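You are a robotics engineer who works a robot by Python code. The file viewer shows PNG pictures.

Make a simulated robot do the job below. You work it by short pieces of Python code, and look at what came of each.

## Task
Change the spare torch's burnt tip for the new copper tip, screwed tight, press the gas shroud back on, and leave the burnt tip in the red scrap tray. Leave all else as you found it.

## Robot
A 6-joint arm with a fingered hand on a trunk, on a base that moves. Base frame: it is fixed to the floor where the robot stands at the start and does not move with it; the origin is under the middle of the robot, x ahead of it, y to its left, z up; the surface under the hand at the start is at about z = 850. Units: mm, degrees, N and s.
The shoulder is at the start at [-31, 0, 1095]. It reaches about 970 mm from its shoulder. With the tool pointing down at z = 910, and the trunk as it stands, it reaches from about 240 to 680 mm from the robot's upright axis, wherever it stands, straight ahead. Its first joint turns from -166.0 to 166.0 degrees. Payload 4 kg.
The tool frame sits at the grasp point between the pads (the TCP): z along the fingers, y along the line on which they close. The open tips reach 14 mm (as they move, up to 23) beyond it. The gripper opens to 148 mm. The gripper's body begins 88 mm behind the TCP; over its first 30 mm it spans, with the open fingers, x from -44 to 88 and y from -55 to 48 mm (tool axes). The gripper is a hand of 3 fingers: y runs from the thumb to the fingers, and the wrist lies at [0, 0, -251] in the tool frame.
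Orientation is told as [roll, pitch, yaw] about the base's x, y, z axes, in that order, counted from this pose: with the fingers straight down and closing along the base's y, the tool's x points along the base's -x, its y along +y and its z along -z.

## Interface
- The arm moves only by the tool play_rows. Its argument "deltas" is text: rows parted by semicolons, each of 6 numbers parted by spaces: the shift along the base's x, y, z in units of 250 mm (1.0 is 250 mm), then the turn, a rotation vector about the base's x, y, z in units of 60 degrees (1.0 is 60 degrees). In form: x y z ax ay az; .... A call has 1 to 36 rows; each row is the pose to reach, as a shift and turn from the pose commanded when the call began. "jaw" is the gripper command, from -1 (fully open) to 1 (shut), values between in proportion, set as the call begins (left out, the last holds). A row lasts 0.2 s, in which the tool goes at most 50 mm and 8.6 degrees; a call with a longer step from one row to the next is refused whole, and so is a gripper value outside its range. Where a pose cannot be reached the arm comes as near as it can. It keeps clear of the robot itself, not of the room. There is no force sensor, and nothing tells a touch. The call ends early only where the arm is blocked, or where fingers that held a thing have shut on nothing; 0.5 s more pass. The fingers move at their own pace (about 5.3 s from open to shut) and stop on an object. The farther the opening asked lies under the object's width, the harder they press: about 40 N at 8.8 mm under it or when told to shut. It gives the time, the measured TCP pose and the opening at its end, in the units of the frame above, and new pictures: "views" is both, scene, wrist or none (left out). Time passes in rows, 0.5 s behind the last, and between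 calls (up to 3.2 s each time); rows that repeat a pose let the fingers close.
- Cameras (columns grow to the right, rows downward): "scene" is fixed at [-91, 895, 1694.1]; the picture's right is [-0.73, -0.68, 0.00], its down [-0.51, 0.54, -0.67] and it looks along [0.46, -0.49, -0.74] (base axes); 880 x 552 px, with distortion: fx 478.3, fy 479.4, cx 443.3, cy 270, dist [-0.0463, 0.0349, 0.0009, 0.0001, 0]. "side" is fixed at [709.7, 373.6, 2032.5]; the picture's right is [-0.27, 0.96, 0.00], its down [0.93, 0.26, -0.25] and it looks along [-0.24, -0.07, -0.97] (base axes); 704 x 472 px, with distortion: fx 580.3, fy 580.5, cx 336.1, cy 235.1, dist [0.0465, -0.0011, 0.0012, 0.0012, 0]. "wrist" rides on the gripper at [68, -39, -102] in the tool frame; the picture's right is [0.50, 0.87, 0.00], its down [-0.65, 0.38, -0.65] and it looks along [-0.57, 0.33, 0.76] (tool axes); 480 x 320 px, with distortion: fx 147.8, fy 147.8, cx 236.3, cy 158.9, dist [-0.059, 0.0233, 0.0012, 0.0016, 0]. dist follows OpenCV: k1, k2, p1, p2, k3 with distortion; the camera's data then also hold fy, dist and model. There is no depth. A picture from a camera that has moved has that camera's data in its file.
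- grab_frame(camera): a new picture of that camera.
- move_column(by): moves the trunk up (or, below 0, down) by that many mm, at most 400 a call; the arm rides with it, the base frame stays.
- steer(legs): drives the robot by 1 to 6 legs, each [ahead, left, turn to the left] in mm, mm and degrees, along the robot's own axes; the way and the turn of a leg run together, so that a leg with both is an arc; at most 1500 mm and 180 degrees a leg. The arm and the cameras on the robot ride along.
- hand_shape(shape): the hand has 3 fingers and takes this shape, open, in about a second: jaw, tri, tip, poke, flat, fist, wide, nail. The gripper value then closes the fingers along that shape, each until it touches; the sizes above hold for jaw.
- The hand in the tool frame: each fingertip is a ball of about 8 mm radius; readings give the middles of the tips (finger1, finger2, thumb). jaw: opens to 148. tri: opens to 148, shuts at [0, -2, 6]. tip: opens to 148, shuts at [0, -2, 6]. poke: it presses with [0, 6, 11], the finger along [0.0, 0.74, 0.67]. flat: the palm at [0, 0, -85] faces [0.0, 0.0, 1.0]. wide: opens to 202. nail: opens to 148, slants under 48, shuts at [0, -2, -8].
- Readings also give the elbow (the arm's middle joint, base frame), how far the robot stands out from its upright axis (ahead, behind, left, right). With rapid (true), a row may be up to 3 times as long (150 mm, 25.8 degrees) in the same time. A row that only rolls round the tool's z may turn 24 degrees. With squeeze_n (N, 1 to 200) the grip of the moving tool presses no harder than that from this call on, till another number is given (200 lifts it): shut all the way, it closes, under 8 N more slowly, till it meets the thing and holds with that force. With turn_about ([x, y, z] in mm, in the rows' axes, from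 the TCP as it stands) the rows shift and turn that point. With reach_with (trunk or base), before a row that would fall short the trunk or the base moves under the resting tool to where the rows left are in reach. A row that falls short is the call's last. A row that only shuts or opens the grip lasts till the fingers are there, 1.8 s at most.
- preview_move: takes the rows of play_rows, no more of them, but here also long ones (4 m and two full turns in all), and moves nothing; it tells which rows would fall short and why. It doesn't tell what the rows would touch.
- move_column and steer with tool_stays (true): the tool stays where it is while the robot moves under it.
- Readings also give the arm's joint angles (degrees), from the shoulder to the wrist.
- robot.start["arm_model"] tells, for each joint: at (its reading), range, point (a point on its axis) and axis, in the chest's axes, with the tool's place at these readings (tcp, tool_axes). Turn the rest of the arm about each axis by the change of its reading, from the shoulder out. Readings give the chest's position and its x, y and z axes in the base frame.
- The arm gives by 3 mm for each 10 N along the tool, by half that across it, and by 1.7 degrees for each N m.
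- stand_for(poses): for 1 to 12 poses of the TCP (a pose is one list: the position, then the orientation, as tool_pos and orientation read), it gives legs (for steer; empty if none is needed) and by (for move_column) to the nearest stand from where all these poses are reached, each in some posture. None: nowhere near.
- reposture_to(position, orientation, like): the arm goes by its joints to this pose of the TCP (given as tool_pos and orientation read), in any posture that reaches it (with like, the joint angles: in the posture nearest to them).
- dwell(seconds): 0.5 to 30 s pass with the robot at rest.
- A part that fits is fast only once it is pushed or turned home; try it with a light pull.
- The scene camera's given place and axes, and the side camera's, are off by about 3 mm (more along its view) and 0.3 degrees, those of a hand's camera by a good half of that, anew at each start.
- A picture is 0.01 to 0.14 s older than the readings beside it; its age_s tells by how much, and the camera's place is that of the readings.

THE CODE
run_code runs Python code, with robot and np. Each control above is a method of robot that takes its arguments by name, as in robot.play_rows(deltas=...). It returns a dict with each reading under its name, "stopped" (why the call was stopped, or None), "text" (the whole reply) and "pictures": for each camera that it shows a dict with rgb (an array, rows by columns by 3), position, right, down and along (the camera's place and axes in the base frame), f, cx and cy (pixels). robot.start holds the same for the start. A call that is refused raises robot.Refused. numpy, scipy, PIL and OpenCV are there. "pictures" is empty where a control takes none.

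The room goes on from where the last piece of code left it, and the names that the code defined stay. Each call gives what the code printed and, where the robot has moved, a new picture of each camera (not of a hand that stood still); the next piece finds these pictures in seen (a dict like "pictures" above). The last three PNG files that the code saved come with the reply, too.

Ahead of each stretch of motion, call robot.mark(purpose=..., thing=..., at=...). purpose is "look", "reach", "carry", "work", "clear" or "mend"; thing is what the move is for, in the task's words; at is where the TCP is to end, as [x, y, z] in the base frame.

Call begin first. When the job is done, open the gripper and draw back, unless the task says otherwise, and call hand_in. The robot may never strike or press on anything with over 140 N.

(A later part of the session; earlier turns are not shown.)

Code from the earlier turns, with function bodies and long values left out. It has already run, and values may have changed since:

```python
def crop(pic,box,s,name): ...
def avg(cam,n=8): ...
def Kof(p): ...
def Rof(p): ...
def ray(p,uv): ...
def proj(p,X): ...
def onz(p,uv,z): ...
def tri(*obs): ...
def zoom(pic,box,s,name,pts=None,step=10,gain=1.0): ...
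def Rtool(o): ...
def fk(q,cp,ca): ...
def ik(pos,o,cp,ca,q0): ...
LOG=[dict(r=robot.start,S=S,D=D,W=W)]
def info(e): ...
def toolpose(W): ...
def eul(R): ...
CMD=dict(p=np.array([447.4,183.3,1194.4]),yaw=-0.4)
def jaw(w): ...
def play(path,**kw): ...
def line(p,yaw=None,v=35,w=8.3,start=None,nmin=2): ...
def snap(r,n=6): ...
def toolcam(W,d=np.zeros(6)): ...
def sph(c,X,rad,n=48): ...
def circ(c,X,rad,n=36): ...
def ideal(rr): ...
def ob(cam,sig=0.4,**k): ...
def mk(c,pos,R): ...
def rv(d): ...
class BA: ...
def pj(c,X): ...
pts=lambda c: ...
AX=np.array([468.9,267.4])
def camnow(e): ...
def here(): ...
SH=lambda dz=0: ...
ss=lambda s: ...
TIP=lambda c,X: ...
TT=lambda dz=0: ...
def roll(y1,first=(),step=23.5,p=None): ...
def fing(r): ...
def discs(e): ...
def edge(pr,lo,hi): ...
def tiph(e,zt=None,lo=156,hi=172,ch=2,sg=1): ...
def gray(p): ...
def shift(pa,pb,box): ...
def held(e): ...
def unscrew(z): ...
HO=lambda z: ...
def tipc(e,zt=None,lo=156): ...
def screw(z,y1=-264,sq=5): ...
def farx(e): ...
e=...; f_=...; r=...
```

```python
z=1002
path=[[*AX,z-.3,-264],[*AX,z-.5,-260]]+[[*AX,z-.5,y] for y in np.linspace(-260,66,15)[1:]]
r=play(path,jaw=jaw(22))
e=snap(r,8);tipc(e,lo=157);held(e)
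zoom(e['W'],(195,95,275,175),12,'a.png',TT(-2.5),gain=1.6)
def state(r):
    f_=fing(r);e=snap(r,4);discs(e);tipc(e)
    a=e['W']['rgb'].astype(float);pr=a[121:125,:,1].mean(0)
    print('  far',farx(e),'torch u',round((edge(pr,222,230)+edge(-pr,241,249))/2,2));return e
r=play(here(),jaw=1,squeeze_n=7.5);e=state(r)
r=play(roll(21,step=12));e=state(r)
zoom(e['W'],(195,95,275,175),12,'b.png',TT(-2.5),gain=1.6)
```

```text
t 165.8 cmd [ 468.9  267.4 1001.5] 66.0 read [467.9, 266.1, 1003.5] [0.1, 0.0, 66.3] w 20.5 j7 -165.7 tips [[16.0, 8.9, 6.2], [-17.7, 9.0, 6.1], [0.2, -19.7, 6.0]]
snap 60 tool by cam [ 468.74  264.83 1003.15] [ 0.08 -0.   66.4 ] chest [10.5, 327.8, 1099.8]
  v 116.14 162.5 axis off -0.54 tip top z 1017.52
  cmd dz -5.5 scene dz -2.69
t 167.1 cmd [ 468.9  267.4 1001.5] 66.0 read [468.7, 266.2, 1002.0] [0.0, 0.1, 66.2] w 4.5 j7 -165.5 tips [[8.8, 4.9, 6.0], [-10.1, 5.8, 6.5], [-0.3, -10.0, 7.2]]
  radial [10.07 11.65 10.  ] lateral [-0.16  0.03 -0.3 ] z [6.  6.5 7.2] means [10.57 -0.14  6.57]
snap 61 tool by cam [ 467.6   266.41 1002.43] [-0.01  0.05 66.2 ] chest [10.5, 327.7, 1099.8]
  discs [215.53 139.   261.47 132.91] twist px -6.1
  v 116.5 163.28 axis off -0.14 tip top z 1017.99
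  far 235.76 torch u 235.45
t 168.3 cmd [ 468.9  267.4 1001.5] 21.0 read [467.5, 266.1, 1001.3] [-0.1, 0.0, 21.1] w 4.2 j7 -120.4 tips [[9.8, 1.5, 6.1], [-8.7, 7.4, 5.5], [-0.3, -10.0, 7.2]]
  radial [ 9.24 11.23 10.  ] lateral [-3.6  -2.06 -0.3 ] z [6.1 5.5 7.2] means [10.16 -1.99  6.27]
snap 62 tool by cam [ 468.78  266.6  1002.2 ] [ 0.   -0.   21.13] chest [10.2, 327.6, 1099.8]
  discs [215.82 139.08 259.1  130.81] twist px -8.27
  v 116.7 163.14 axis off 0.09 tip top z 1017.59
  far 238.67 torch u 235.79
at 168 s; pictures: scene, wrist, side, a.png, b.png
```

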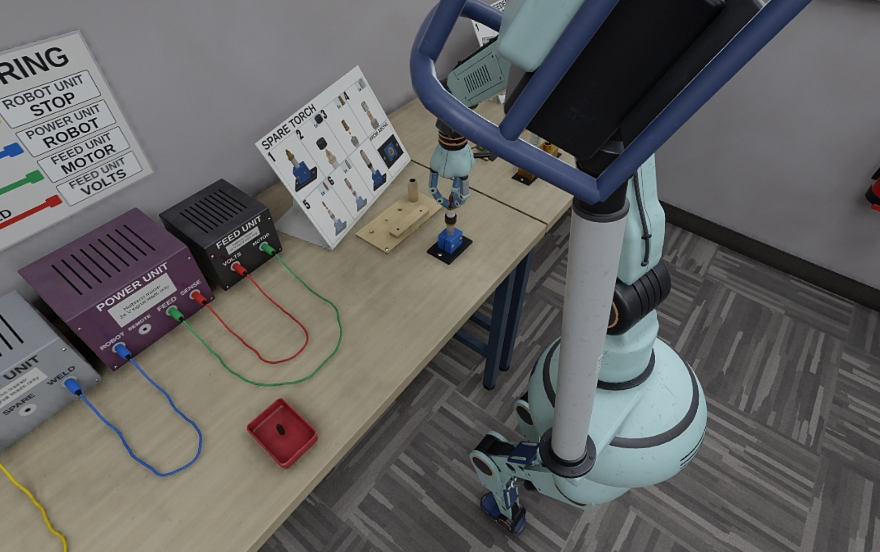

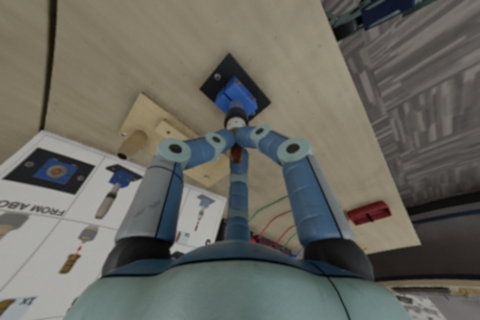

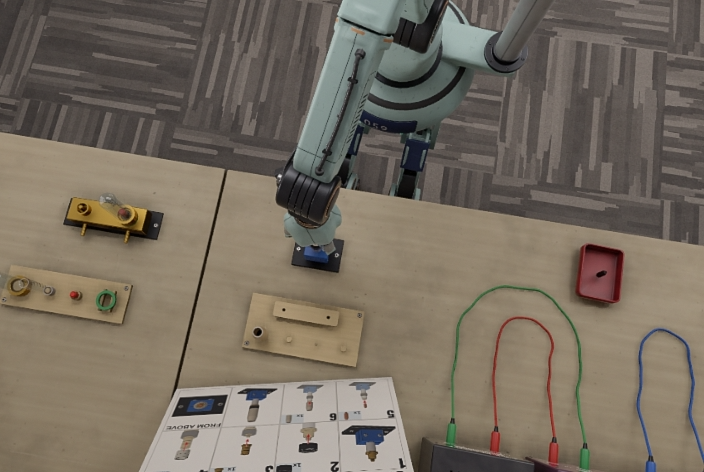

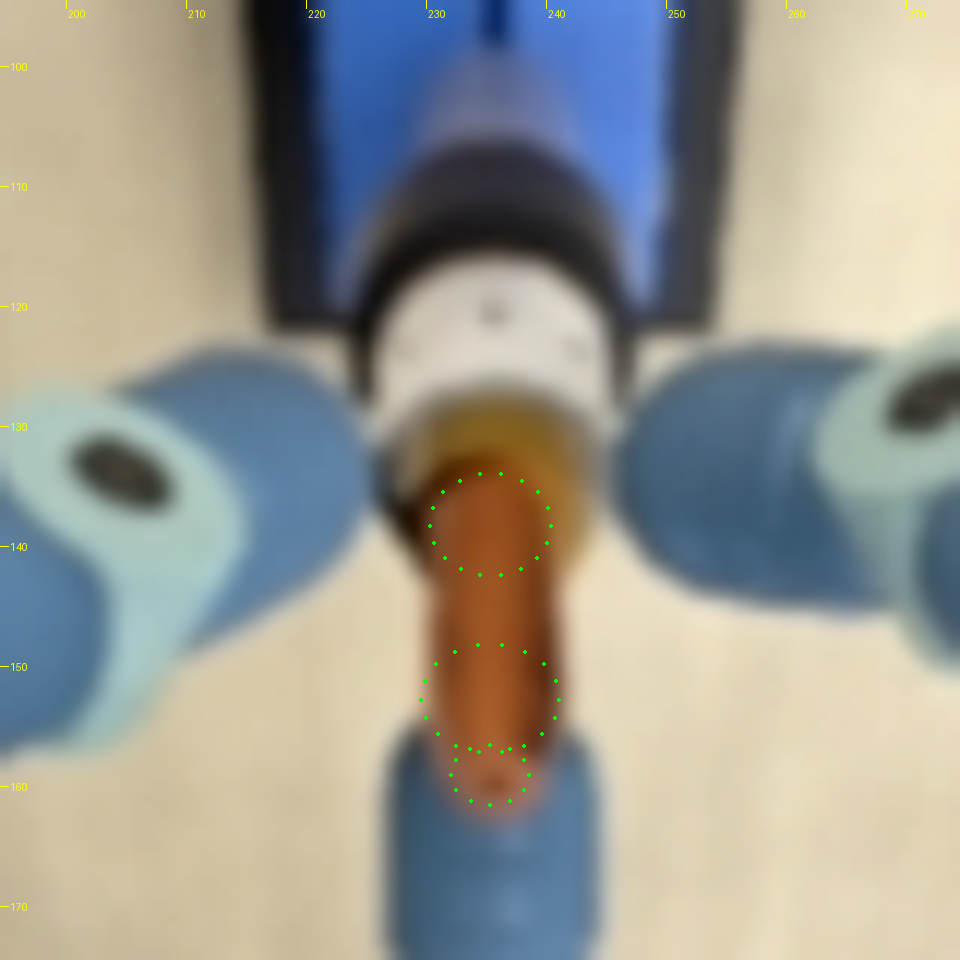

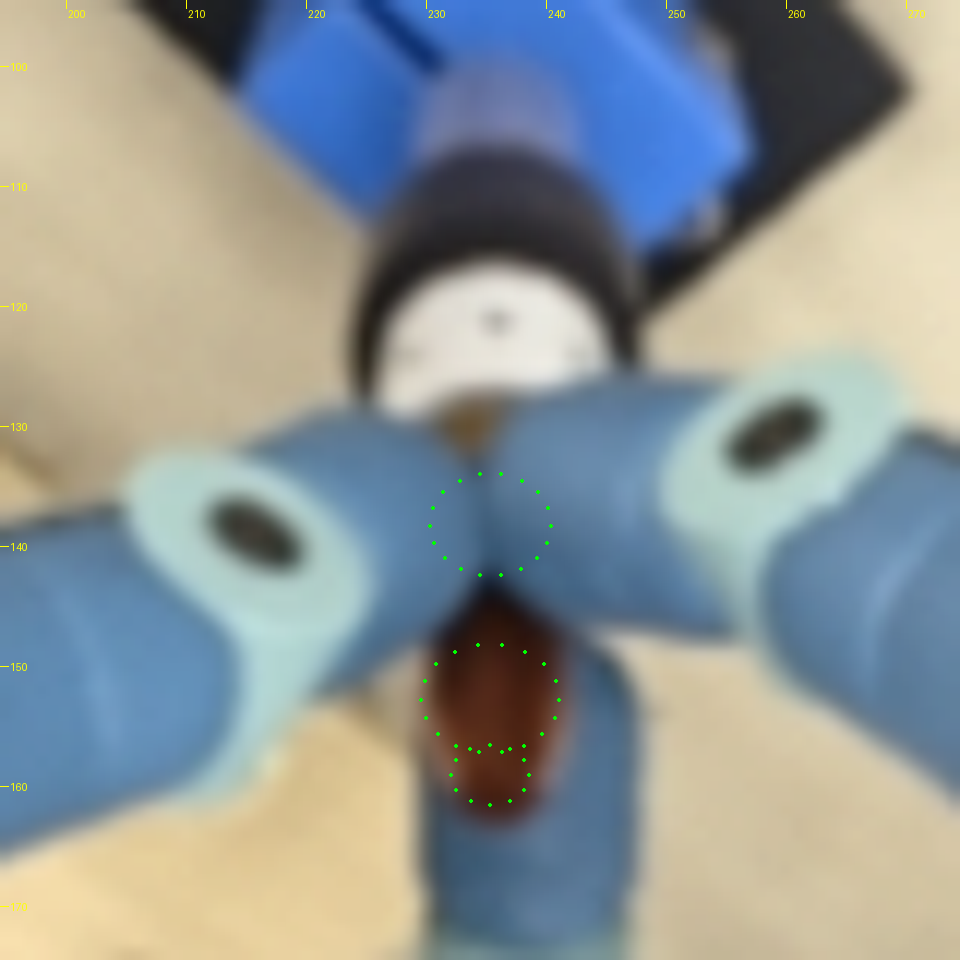

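```python
r=play(roll(-4,step=9));e=state(r)
zoom(e['W'],(195,95,275,175),12,'b.png',TT(-2.5),gain=1.6)
```

```text
t 169.3 cmd [ 468.9  267.4 1001.5] -4.0 read [467.3, 267.0, 1000.4] [-0.1, 0.2, -4.2] w 3.9 j7 -95.2 tips [[9.3, 2.2, 6.5], [-8.7, 7.4, 5.5], [-0.3, -10.0, 7.2]]
  radial [ 9.15 11.23 10.  ] lateral [-2.74 -2.06 -0.3 ] z [6.5 5.5 7.2] means [10.13 -1.7   6.4 ]
snap 63 tool by cam [ 467.73  266.41 1001.67] [ 0.02  0.2  -3.94] chest [8.7, 327.5, 1100.3]
  discs [215.88 139.16 258.48 131.23] twist px -7.93
  v 117.24 163.34 axis off 0.69 tip top z 1017.16
  far 238.66 torch u 235.81
at 169 s; pictures: scene, wrist, side, b.png
```

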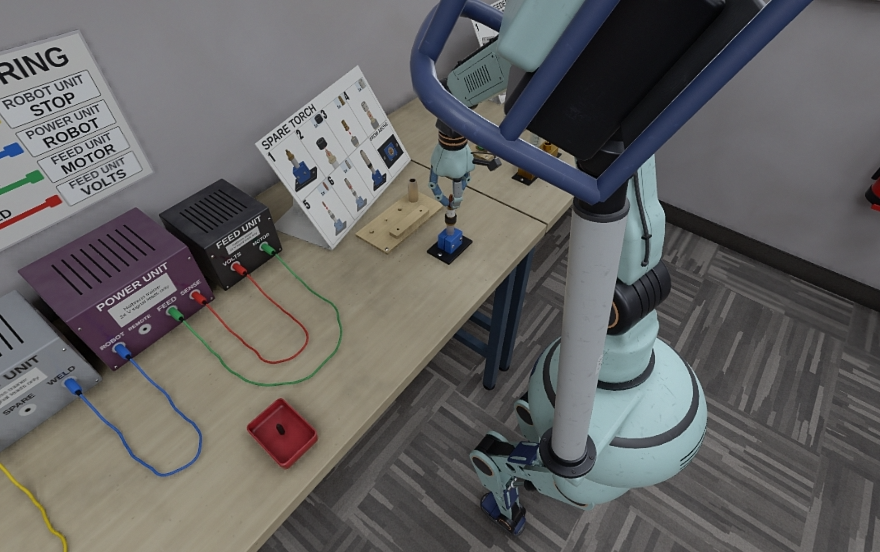

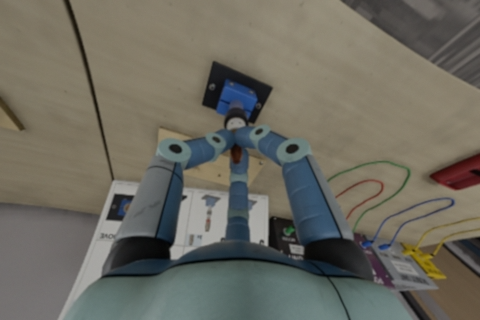

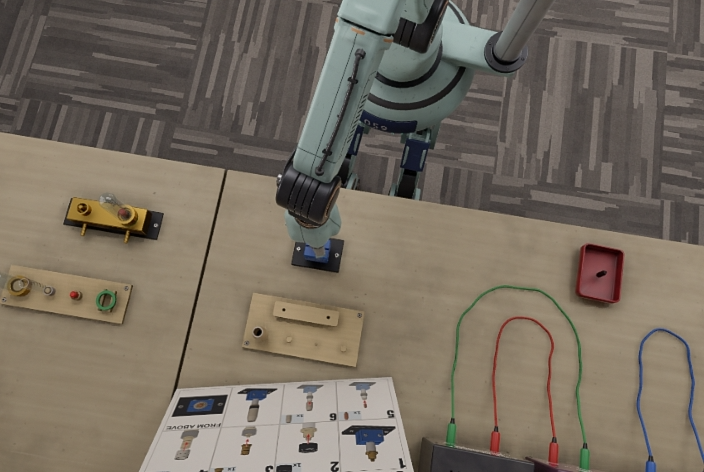

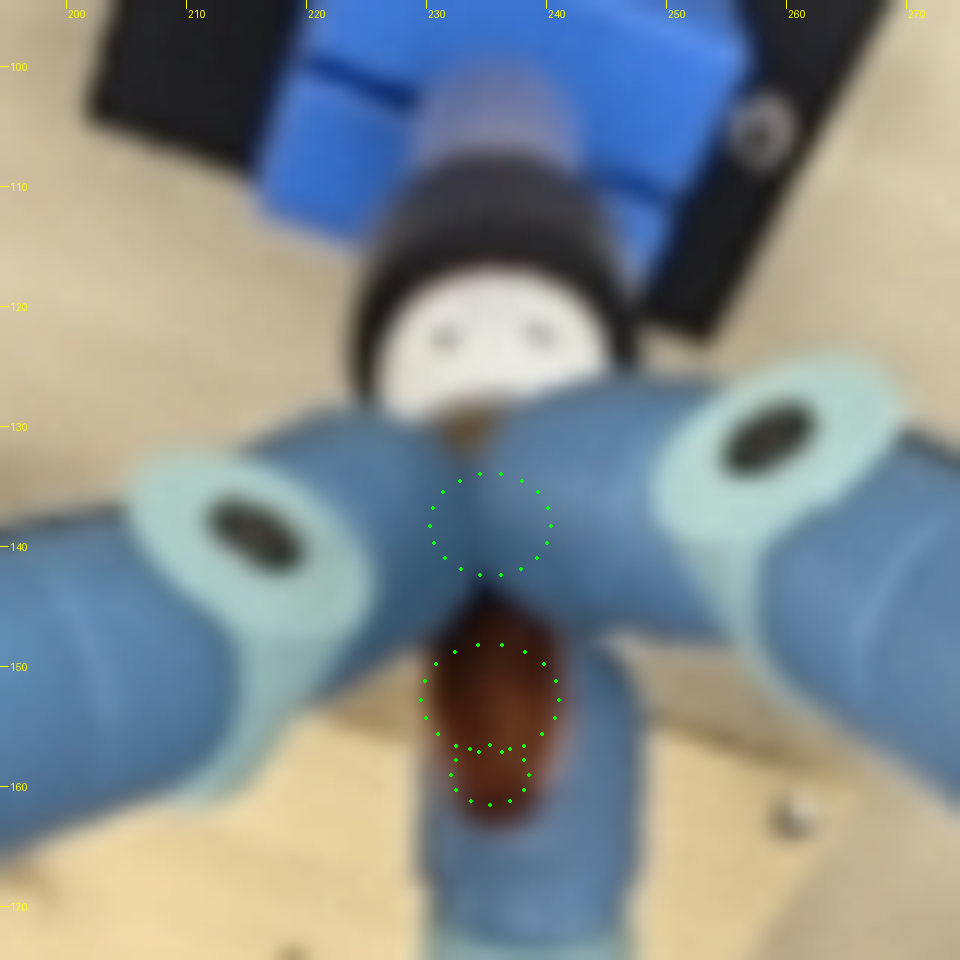

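```python
r=play(roll(-28,step=6),jaw=1,squeeze_n=14);e=state(r)
zoom(e['W'],(195,95,275,175),12,'b.png',TT(-2.5),gain=1.6)
```

```text
t 170.4 cmd [ 468.9  267.4 1001.5] -28.0 read [466.0, 267.6, 1001.7] [0.0, -0.1, -27.9] w 4.0 j7 -71.6 tips [[8.1, 1.6, 4.3], [-7.1, 7.9, 6.2], [0.0, -8.9, 5.6]]
  radial [ 7.81 10.1   8.9 ] lateral [-2.66 -3.29  0.  ] z [4.3 6.2 5.6] means [ 8.94 -1.99  5.37]
snap 64 tool by cam [ 467.61  267.06 1001.83] [  0.03  -0.01 -27.72] chest [8.6, 327.7, 1100.3]
  discs [216.37 139.48 257.4  131.91] twist px -7.57
  v 117.74 164.06 axis off 1.26 tip top z 1017.4
  far 238.74 torch u 235.42
at 170 s; pictures: scene, wrist, side, b.png
```

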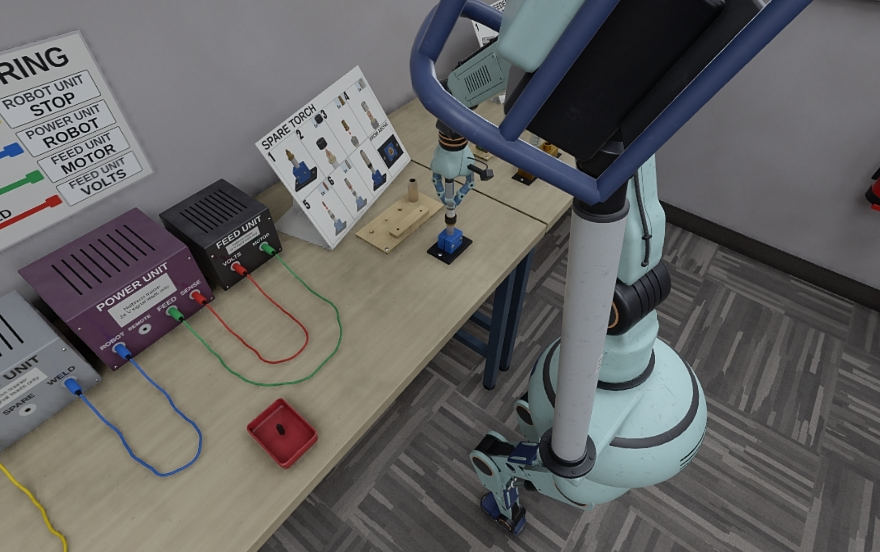

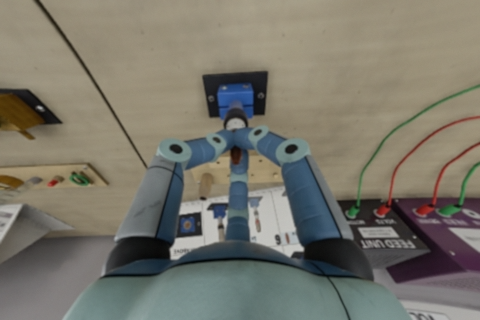

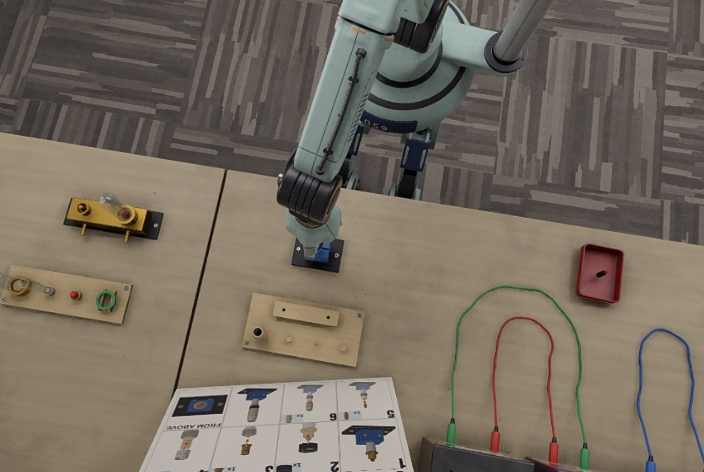

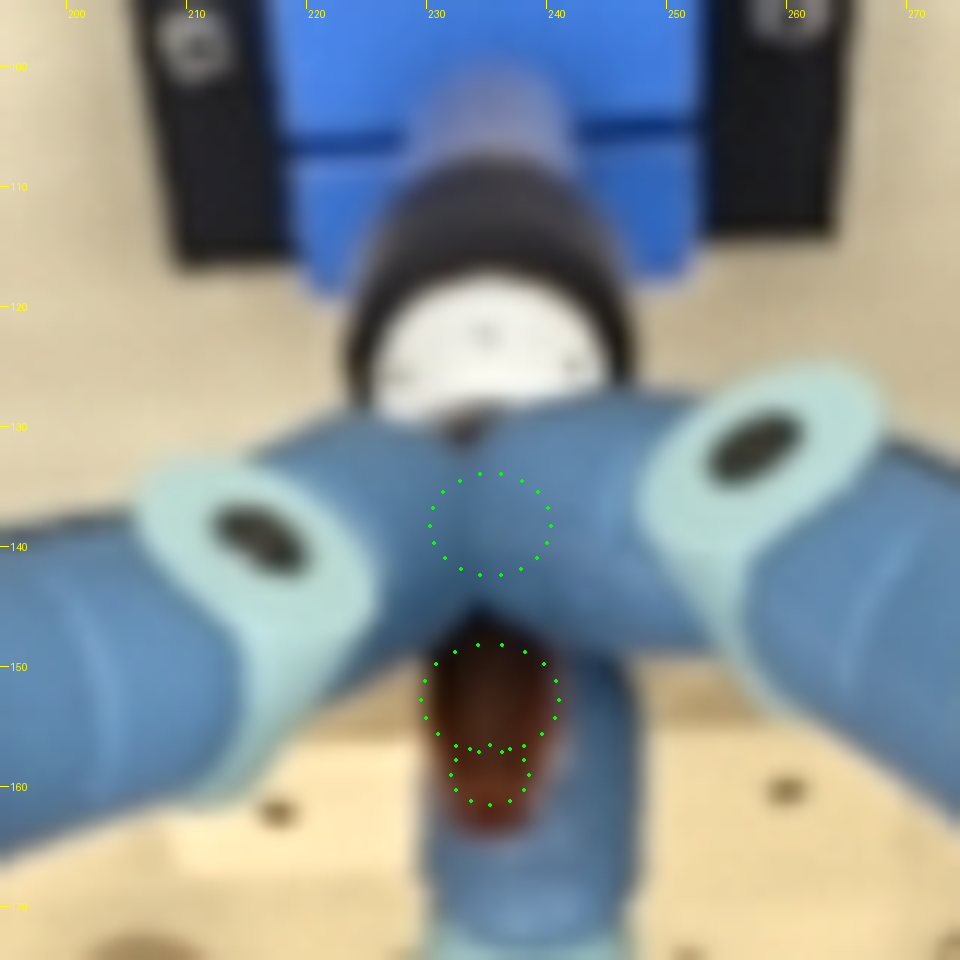

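```python
r=play(roll(-58,step=7.5));e=state(r)
zoom(e['W'],(195,95,275,175),12,'b.png',TT(-2.5),gain=1.6)
```

```text
t 171.7 cmd [ 468.9  267.4 1001.5] -58.0 read [465.7, 269.3, 1000.7] [0.1, -0.1, -57.9] w 3.0 j7 -41.4 tips [[5.9, -1.3, 4.7], [-6.0, 10.6, 5.4], [0.0, -8.9, 5.6]]
  radial [ 4.46 10.5   8.9 ] lateral [-4.08 -6.18  0.  ] z [4.7 5.4 5.6] means [ 7.95 -3.42  5.23]
snap 65 tool by cam [ 466.1   267.19 1000.58] [  0.08  -0.1  -57.75] chest [8.0, 327.3, 1099.5]
  discs [217.29 139.89 255.11 131.95] twist px -7.95
  v 118.52 165.12 axis off 2.14 tip top z 1017.7
  far 241.3 torch u 235.74
at 172 s; pictures: scene, wrist, side, b.png
```

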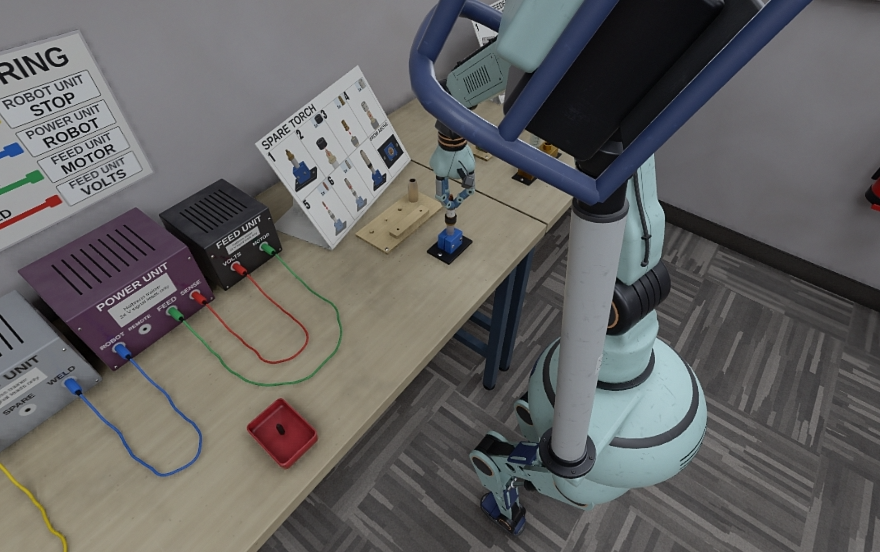

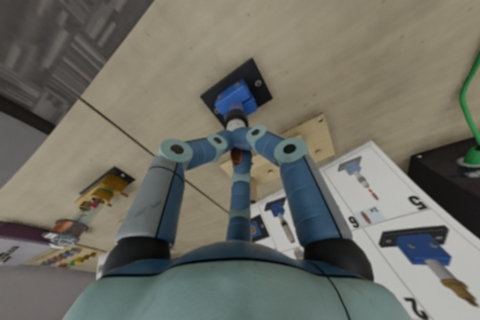

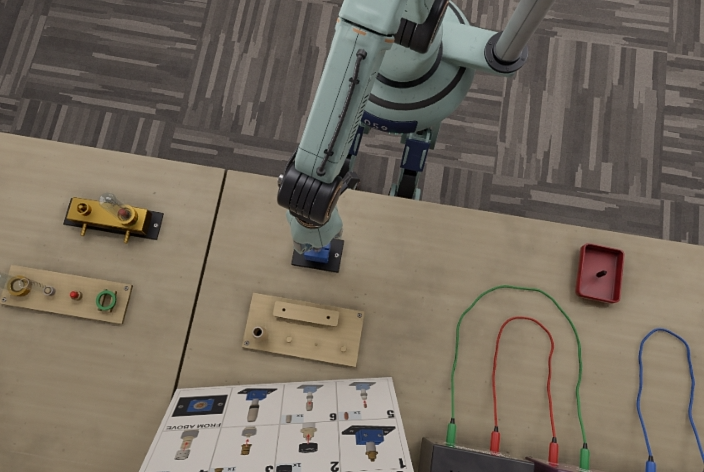

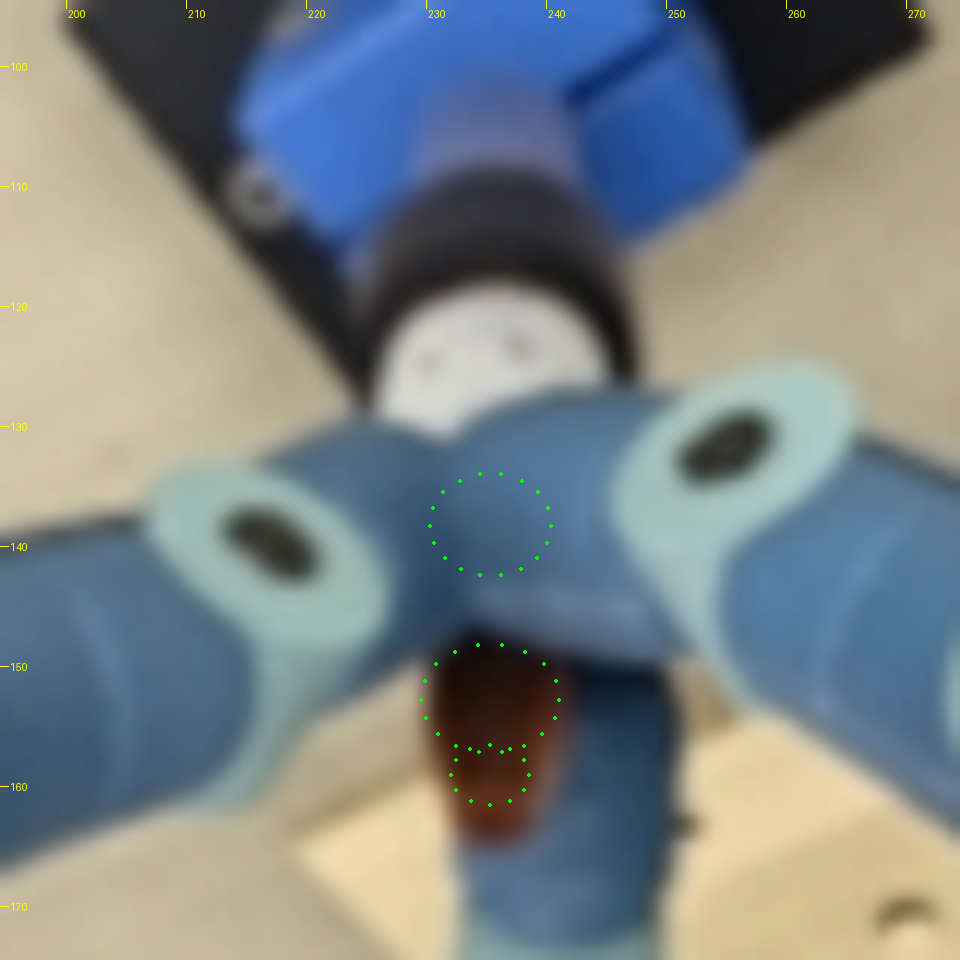

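```python
r=play(here(),jaw=jaw(20));fing(r)
e=snap(r,6);tipc(e,lo=157)
zoom(e['W'],(195,95,275,175),12,'a.png',TT(-2.5),gain=1.6)
r=play(here(),jaw=1,squeeze_n=24);e=state(r)
r=play(roll(-88,step=7.5));e=state(r)
zoom(e['W'],(195,95,275,175),12,'b.png',TT(-2.5),gain=1.6)
```

```text
t 173.0 cmd [ 468.9  267.4 1001.5] -58.0 read [468.1, 266.8, 1002.1] [0.1, -0.1, -58.0] w 21.3 j7 -41.6 tips [[15.9, 8.6, 5.6], [-15.6, 8.8, 5.4], [0.4, -18.2, 6.2]]
  radial [18.07 17.91 18.2 ] lateral [-0.5   0.18  0.4 ] z [5.6 5.4 6.2] means [18.06  0.03  5.73]
snap 66 tool by cam [ 468.14  265.16 1002.69] [  0.08  -0.11 -57.85] chest [9.7, 326.9, 1099.3]
  v 115.4 161.16 axis off -1.36 tip top z 1016.85
t 174.9 cmd [ 468.9  267.4 1001.5] -58.0 read [467.9, 267.1, 1001.0] [0.1, -0.1, -58.0] w 7.0 j7 -41.4 tips [[9.0, 6.3, 4.8], [-8.0, 4.6, 5.0], [1.0, -9.3, 4.4]]
  radial [10.94  9.23  9.3 ] lateral [0.96 0.02 1.  ] z [4.8 5.  4.4] means [9.82 0.66 4.73]
snap 67 tool by cam [ 467.68  266.74 1000.64] [  0.15  -0.04 -57.85] chest [10.0, 326.4, 1099.3]
  discs [216.09 139.91 263.9  132.26] twist px -7.65
  v 115.68 161.78 axis off -1.05 tip top z 1017.23
  far 235.05 torch u 236.63
t 176.1 cmd [ 468.9  267.4 1001.5] -88.0 read [468.0, 265.3, 1001.1] [-0.1, -0.2, -87.7] w 6.9 j7 -11.5 tips [[11.6, 2.6, 4.7], [-5.9, 7.1, 5.2], [1.0, -9.3, 4.4]]
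  radial [11.35  8.66  9.3 ] lateral [-3.55 -3.2   1.  ] z [4.7 5.2 4.4] means [ 9.77 -1.92  4.77]
snap 68 tool by cam [ 468.51  265.31 1002.06] [  0.04  -0.2  -87.68] chest [9.4, 326.8, 1099.7]
  discs [216.16 140.09 262.21 128.6 ] twist px -11.49
  v 114.86 160.84 axis off -1.96 tip top z 1017.13
  far 238.58 torch u 237.24
at 176 s; pictures: scene, wrist, side, a.png, b.png
```

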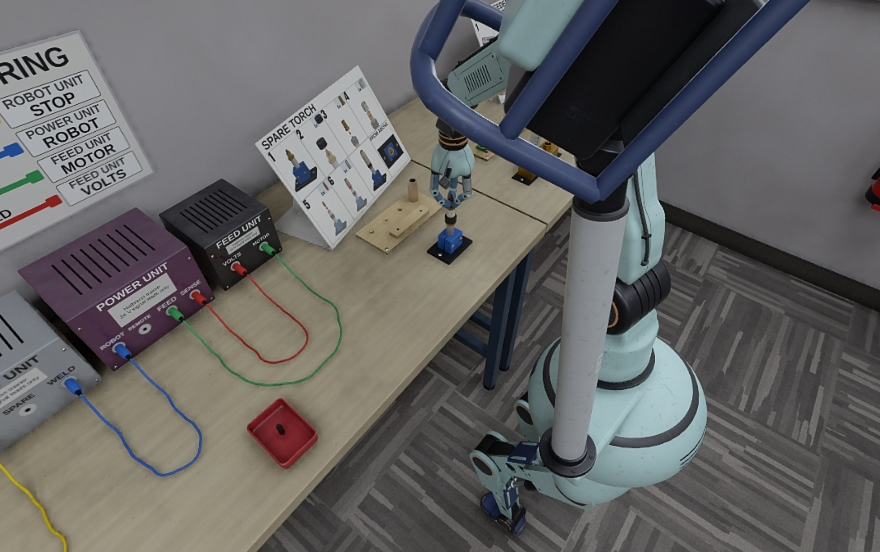

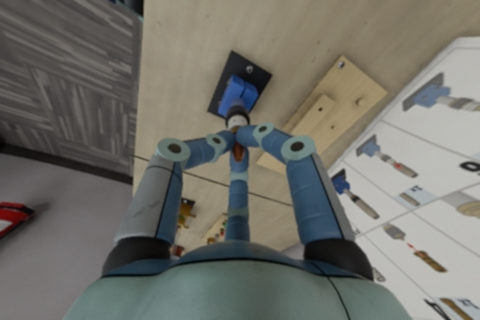

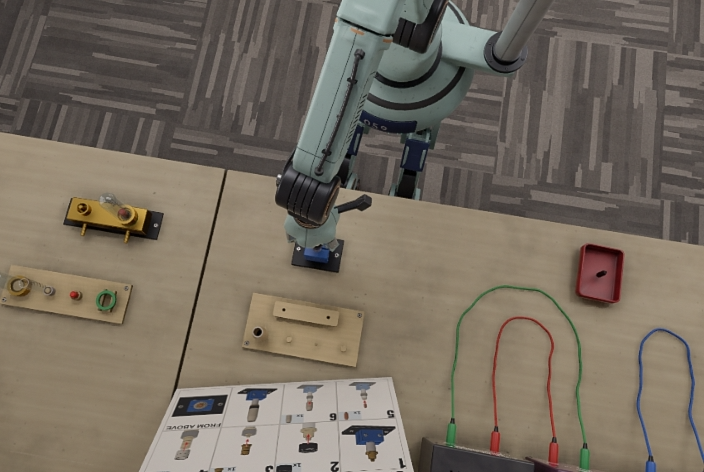

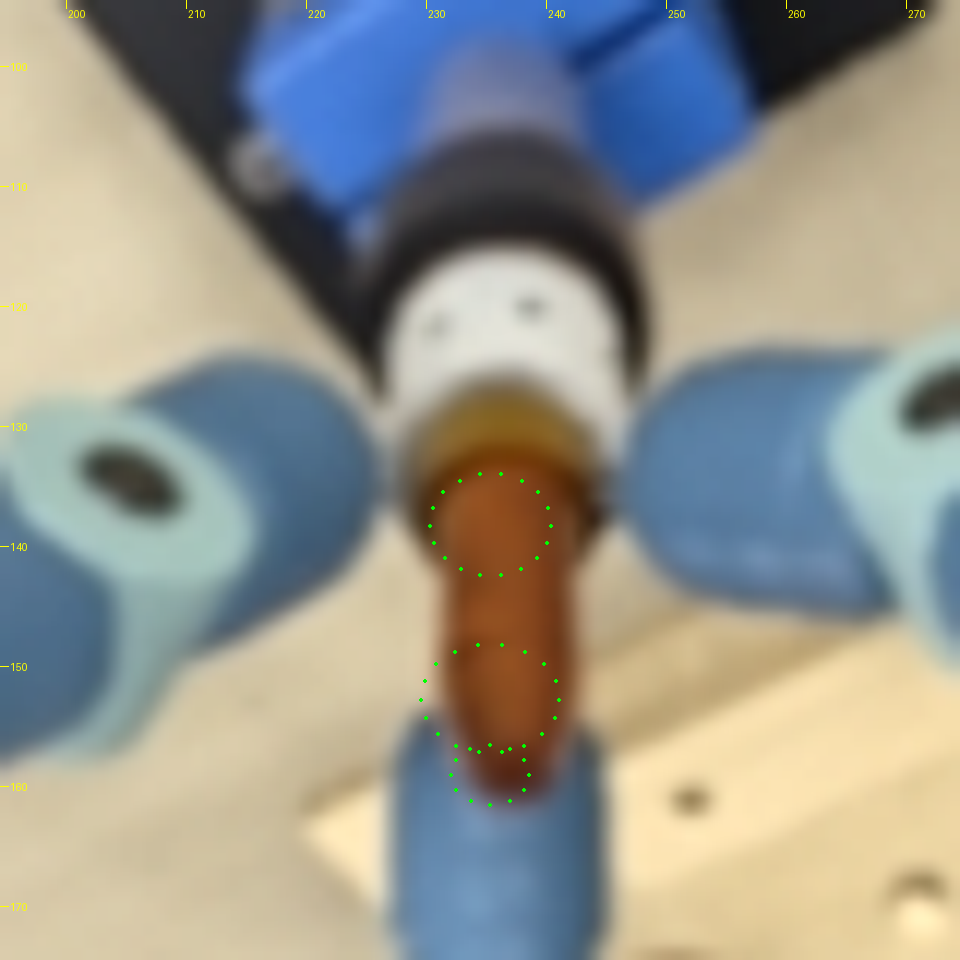

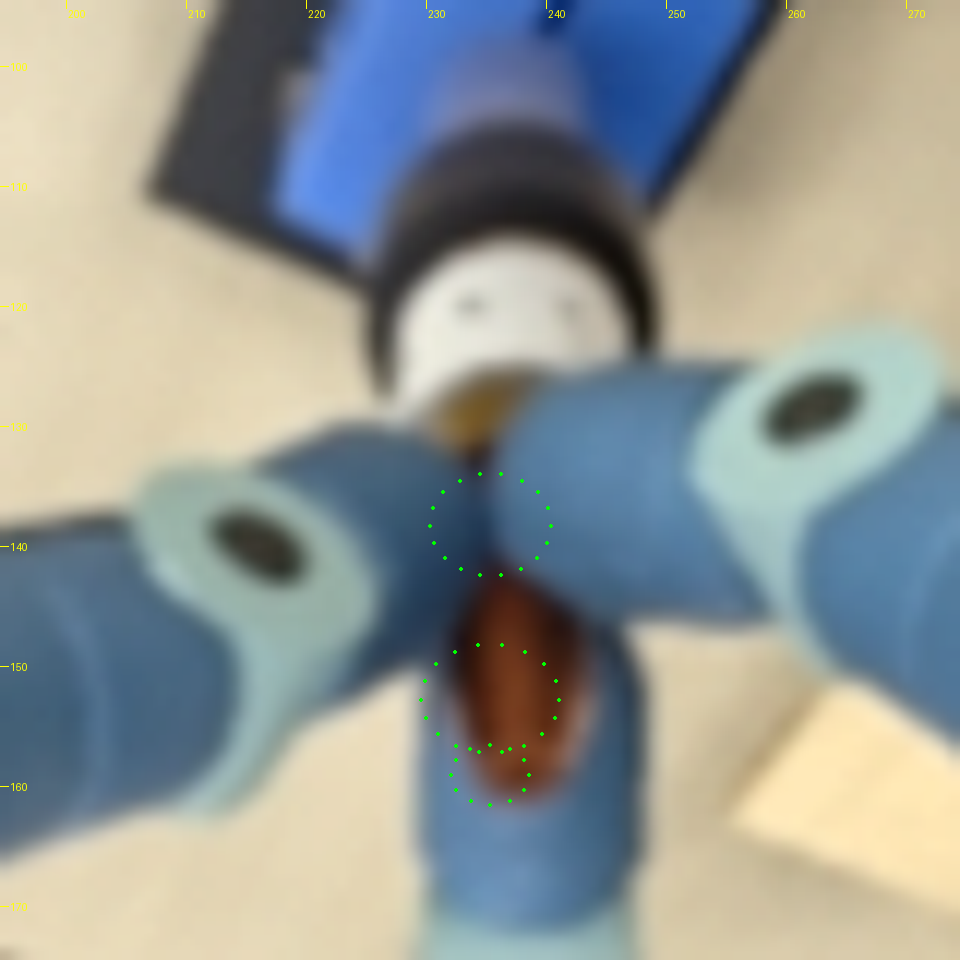

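```python
r=play(roll(-104,step=8));e=state(r)
zoom(e['W'],(195,95,275,175),12,'b.png',TT(-2.5),gain=1.6)
```

```text
t 177.0 cmd [ 468.9  267.4 1001.5] -104.0 read [467.5, 265.8, 1001.0] [-0.2, -0.3, -104.0] w 6.7 j7 4.8 tips [[11.0, 2.2, 5.3], [-5.9, 7.1, 5.2], [1.0, -9.3, 4.4]]
  radial [10.63  8.66  9.3 ] lateral [-3.59 -3.2   1.  ] z [5.3 5.2 4.4] means [ 9.53 -1.93  4.97]
snap 69 tool by cam [ 467.6   265.68 1000.49] [  -0.24   -0.3  -103.82] chest [9.2, 327.1, 1099.7]
  discs [216.17 140.12 261.96 128.82] twist px -11.3
  v 115.24 161.34 axis off -1.54 tip top z 1017.26
  far 239.14 torch u 237.27
at 177 s; pictures: scene, wrist, side, b.png
```

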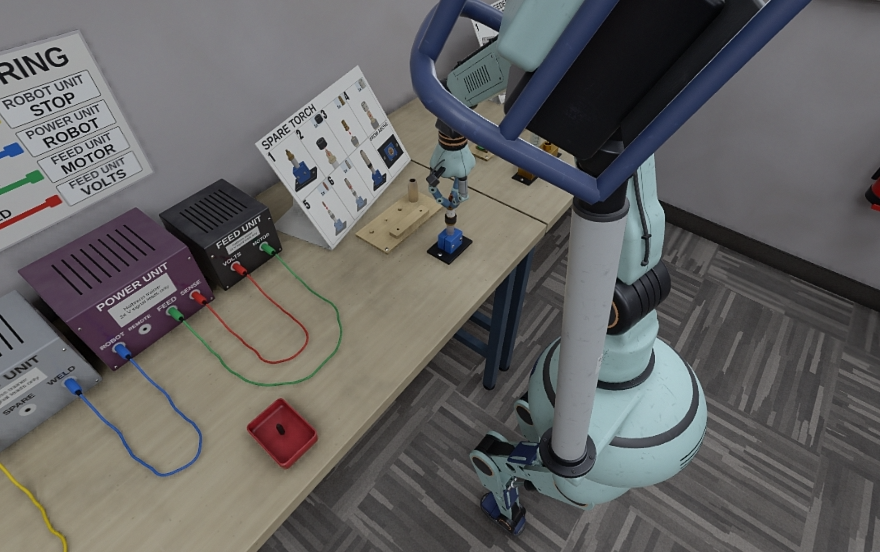

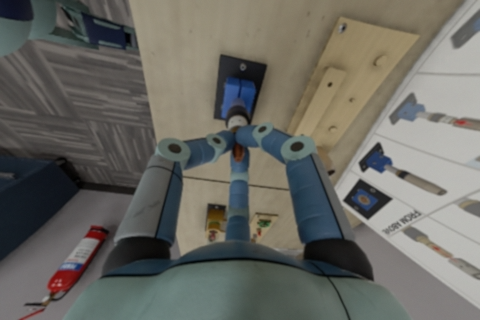

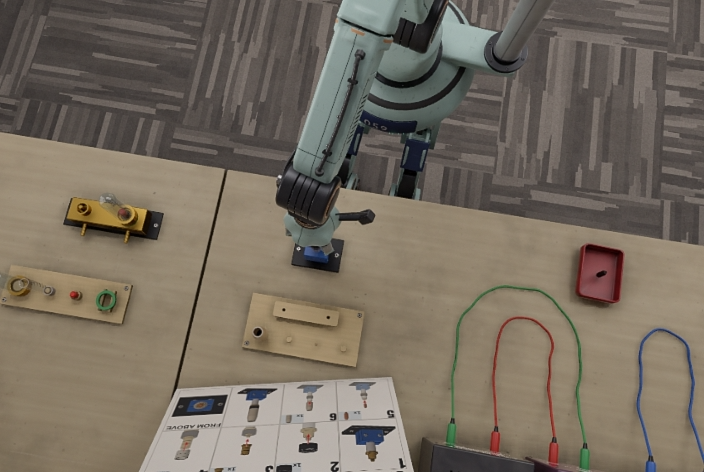

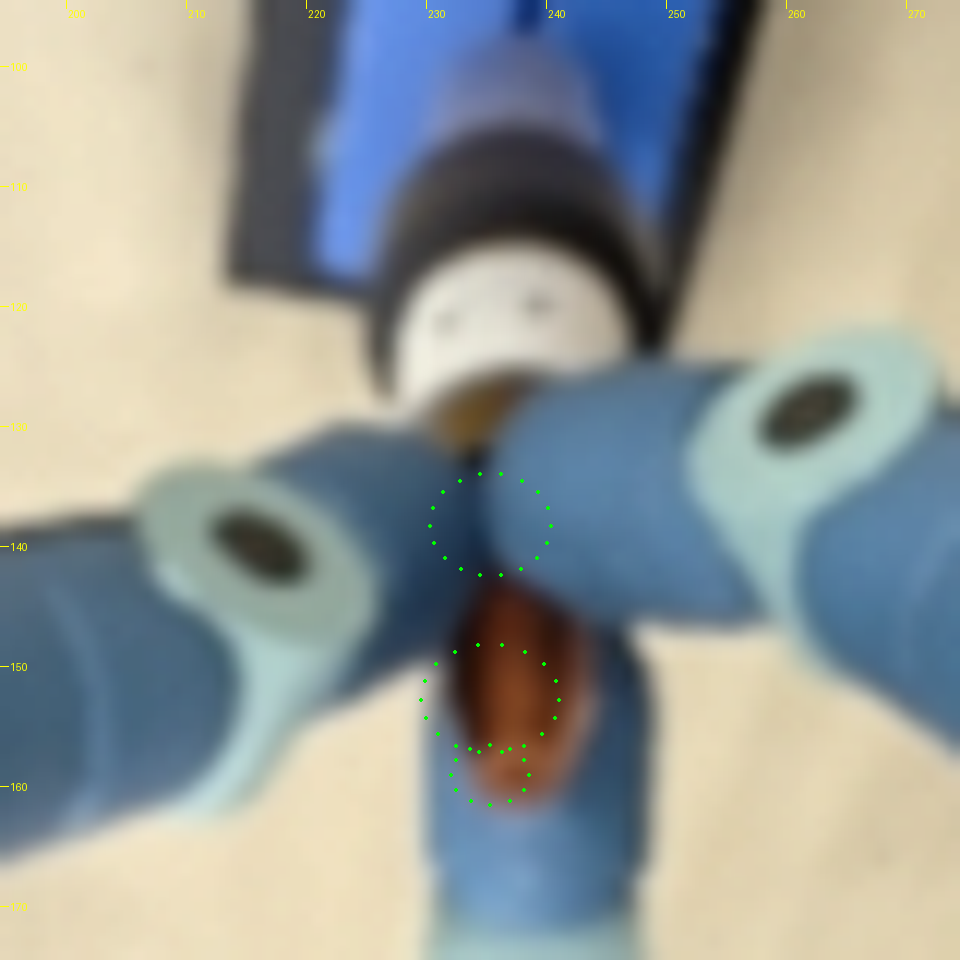

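```python
r=play(roll(-130,step=7),jaw=1,squeeze_n=30);e=state(r)
zoom(e['W'],(195,95,275,175),12,'b.png',TT(-2.5),gain=1.6)
```

```text
t 178.3 cmd [ 468.9  267.4 1001.5] -130.0 read [468.9, 269.9, 1000.3] [0.1, 0.2, -130.1] w 6.8 j7 30.8 tips [[9.3, -0.7, 4.2], [-5.7, 9.2, 4.4], [0.2, -7.7, 4.0]]
  radial [7.7  9.54 7.7 ] lateral [-5.26 -5.12  0.2 ] z [4.2 4.4 4. ] means [ 8.31 -3.39  4.2 ]
snap 70 tool by cam [ 467.67  268.62 1001.07] [   0.12    0.09 -130.07] chest [8.8, 328.4, 1100.2]
  discs [216.38 140.32 258.21 129.7 ] twist px -10.62
  v 116.66 163.66 axis off 0.04 tip top z 1018.24
  far 240.91 torch u 236.71
at 178 s; pictures: scene, wrist, side, b.png
```

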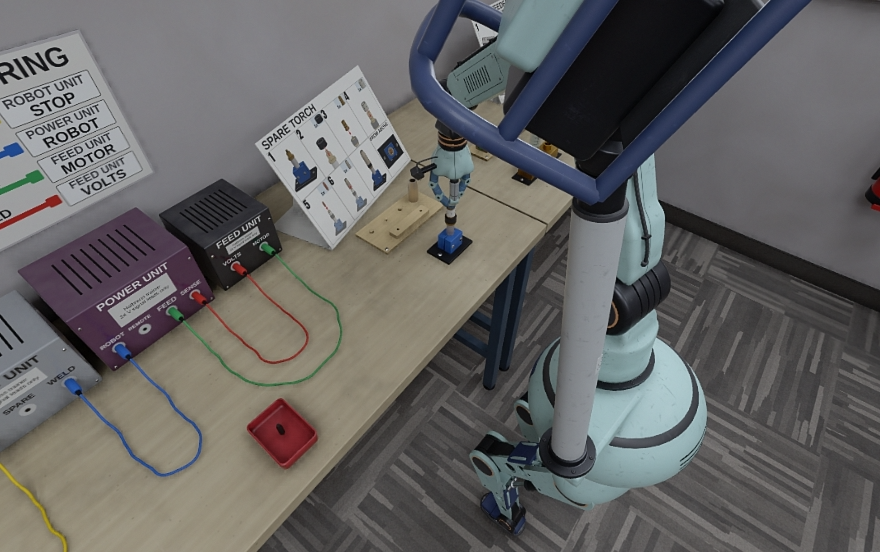

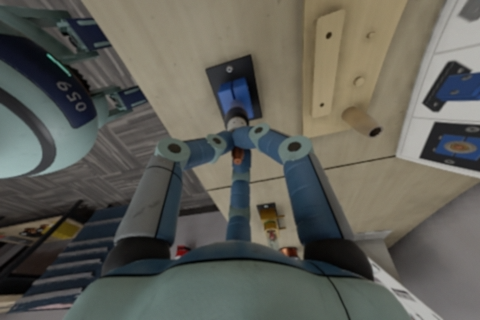

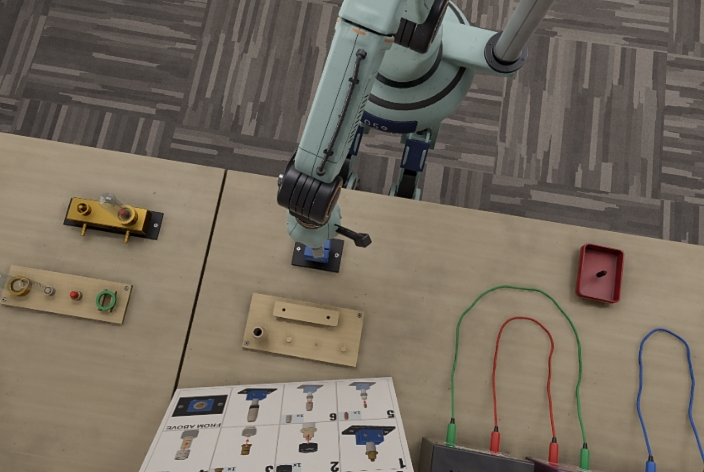

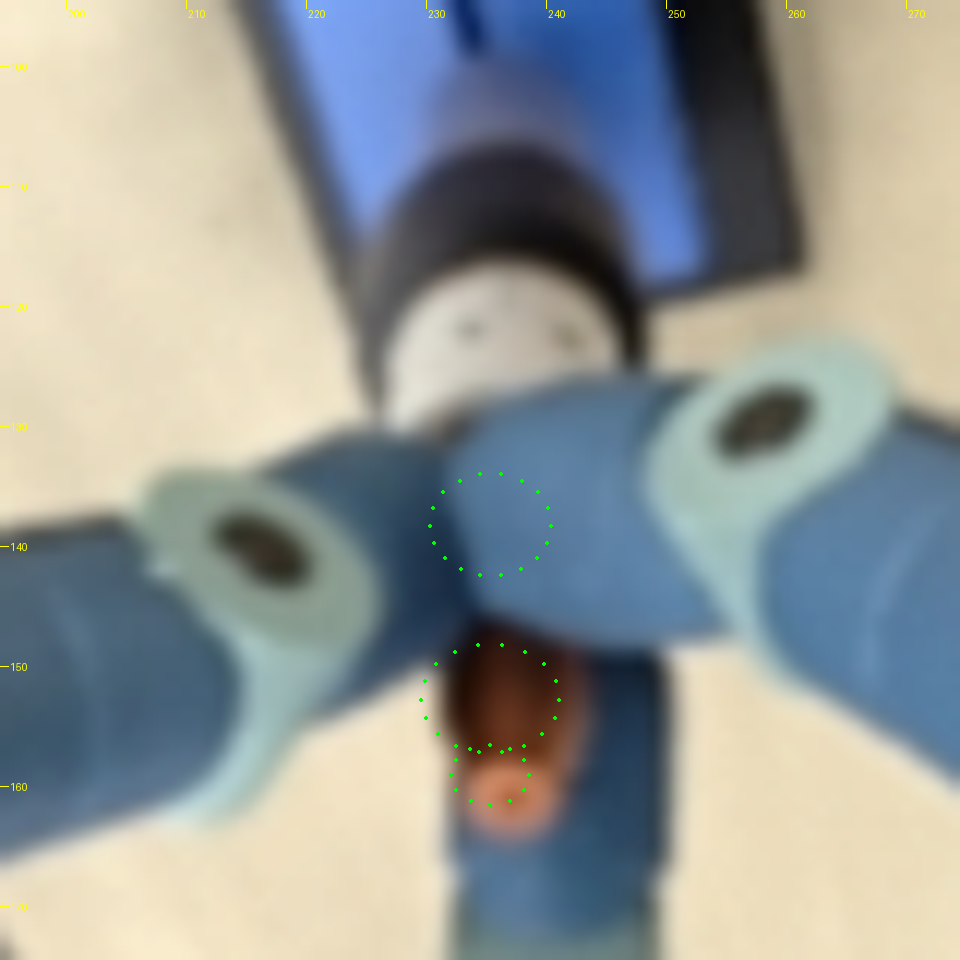

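```python
robot.mark(purpose="clear",thing="new copper tip",at=[*AX,1045])
r=play(here(),jaw=jaw(42));fing(r)
robot.mark(purpose="reach",thing="gas shroud",at=[661,207,893])
P1=np.array([660.8,206.8])
path=[[*AX,z,-130] for z in (1010,1026,1042)]
n=9
for i in range(1,n+1):
    s=i/n
    xy=AX+(P1-AX)*ss(s*1.08)
    z=1048-(1048-950)*ss((s-.25)/.85)/ss(.75/.85)
    path.append([*xy,z,-130-40*s])
path+=[[*P1,938,-170],[*P1,932,-170]]
r=play(path);fing(r)
e=snap(r,12)
zoom(e['W'],(30,200,130,310),9,'a.png',gain=1.5)
zoom(LOG[6]['W'],(30,200,130,310),9,'b.png',gain=1.5)
zoom(e['W'],(180,85,300,200),9,'c.png',SH(29.5+932-922.5),gain=1.3)
```

```text
t 180.0 cmd [ 468.9  267.4 1001.5] -130.0 read [468.8, 267.7, 1003.7] [0.1, 0.2, -130.1] w 41.1 j7 30.7 tips [[24.3, 13.8, 5.8], [-24.7, 14.8, 5.5], [-0.4, -29.4, 6.2]]
  radial [27.94 28.79 29.4 ] lateral [-0.2  -0.47 -0.4 ] z [5.8 5.5 6.2] means [28.71 -0.36  5.83]
t 183.2 cmd [660.8 206.8 932. ] -170.0 read [659.0, 208.1, 933.6] [0.2, 0.0, -169.8] w 41.0 j7 67.8 tips [[24.3, 13.8, 5.8], [-24.7, 14.8, 5.5], [-0.4, -29.4, 6.2]]
  radial [27.94 28.79 29.4 ] lateral [-0.2  -0.47 -0.4 ] z [5.8 5.5 6.2] means [28.71 -0.36  5.83]
snap 71 tool by cam [659.15 205.41 933.99] [   0.36   -0.12 -169.61] chest [8.7, 328.0, 1100.2]
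at 183 s; pictures: scene, wrist, side, a.png, b.png, c.png
```

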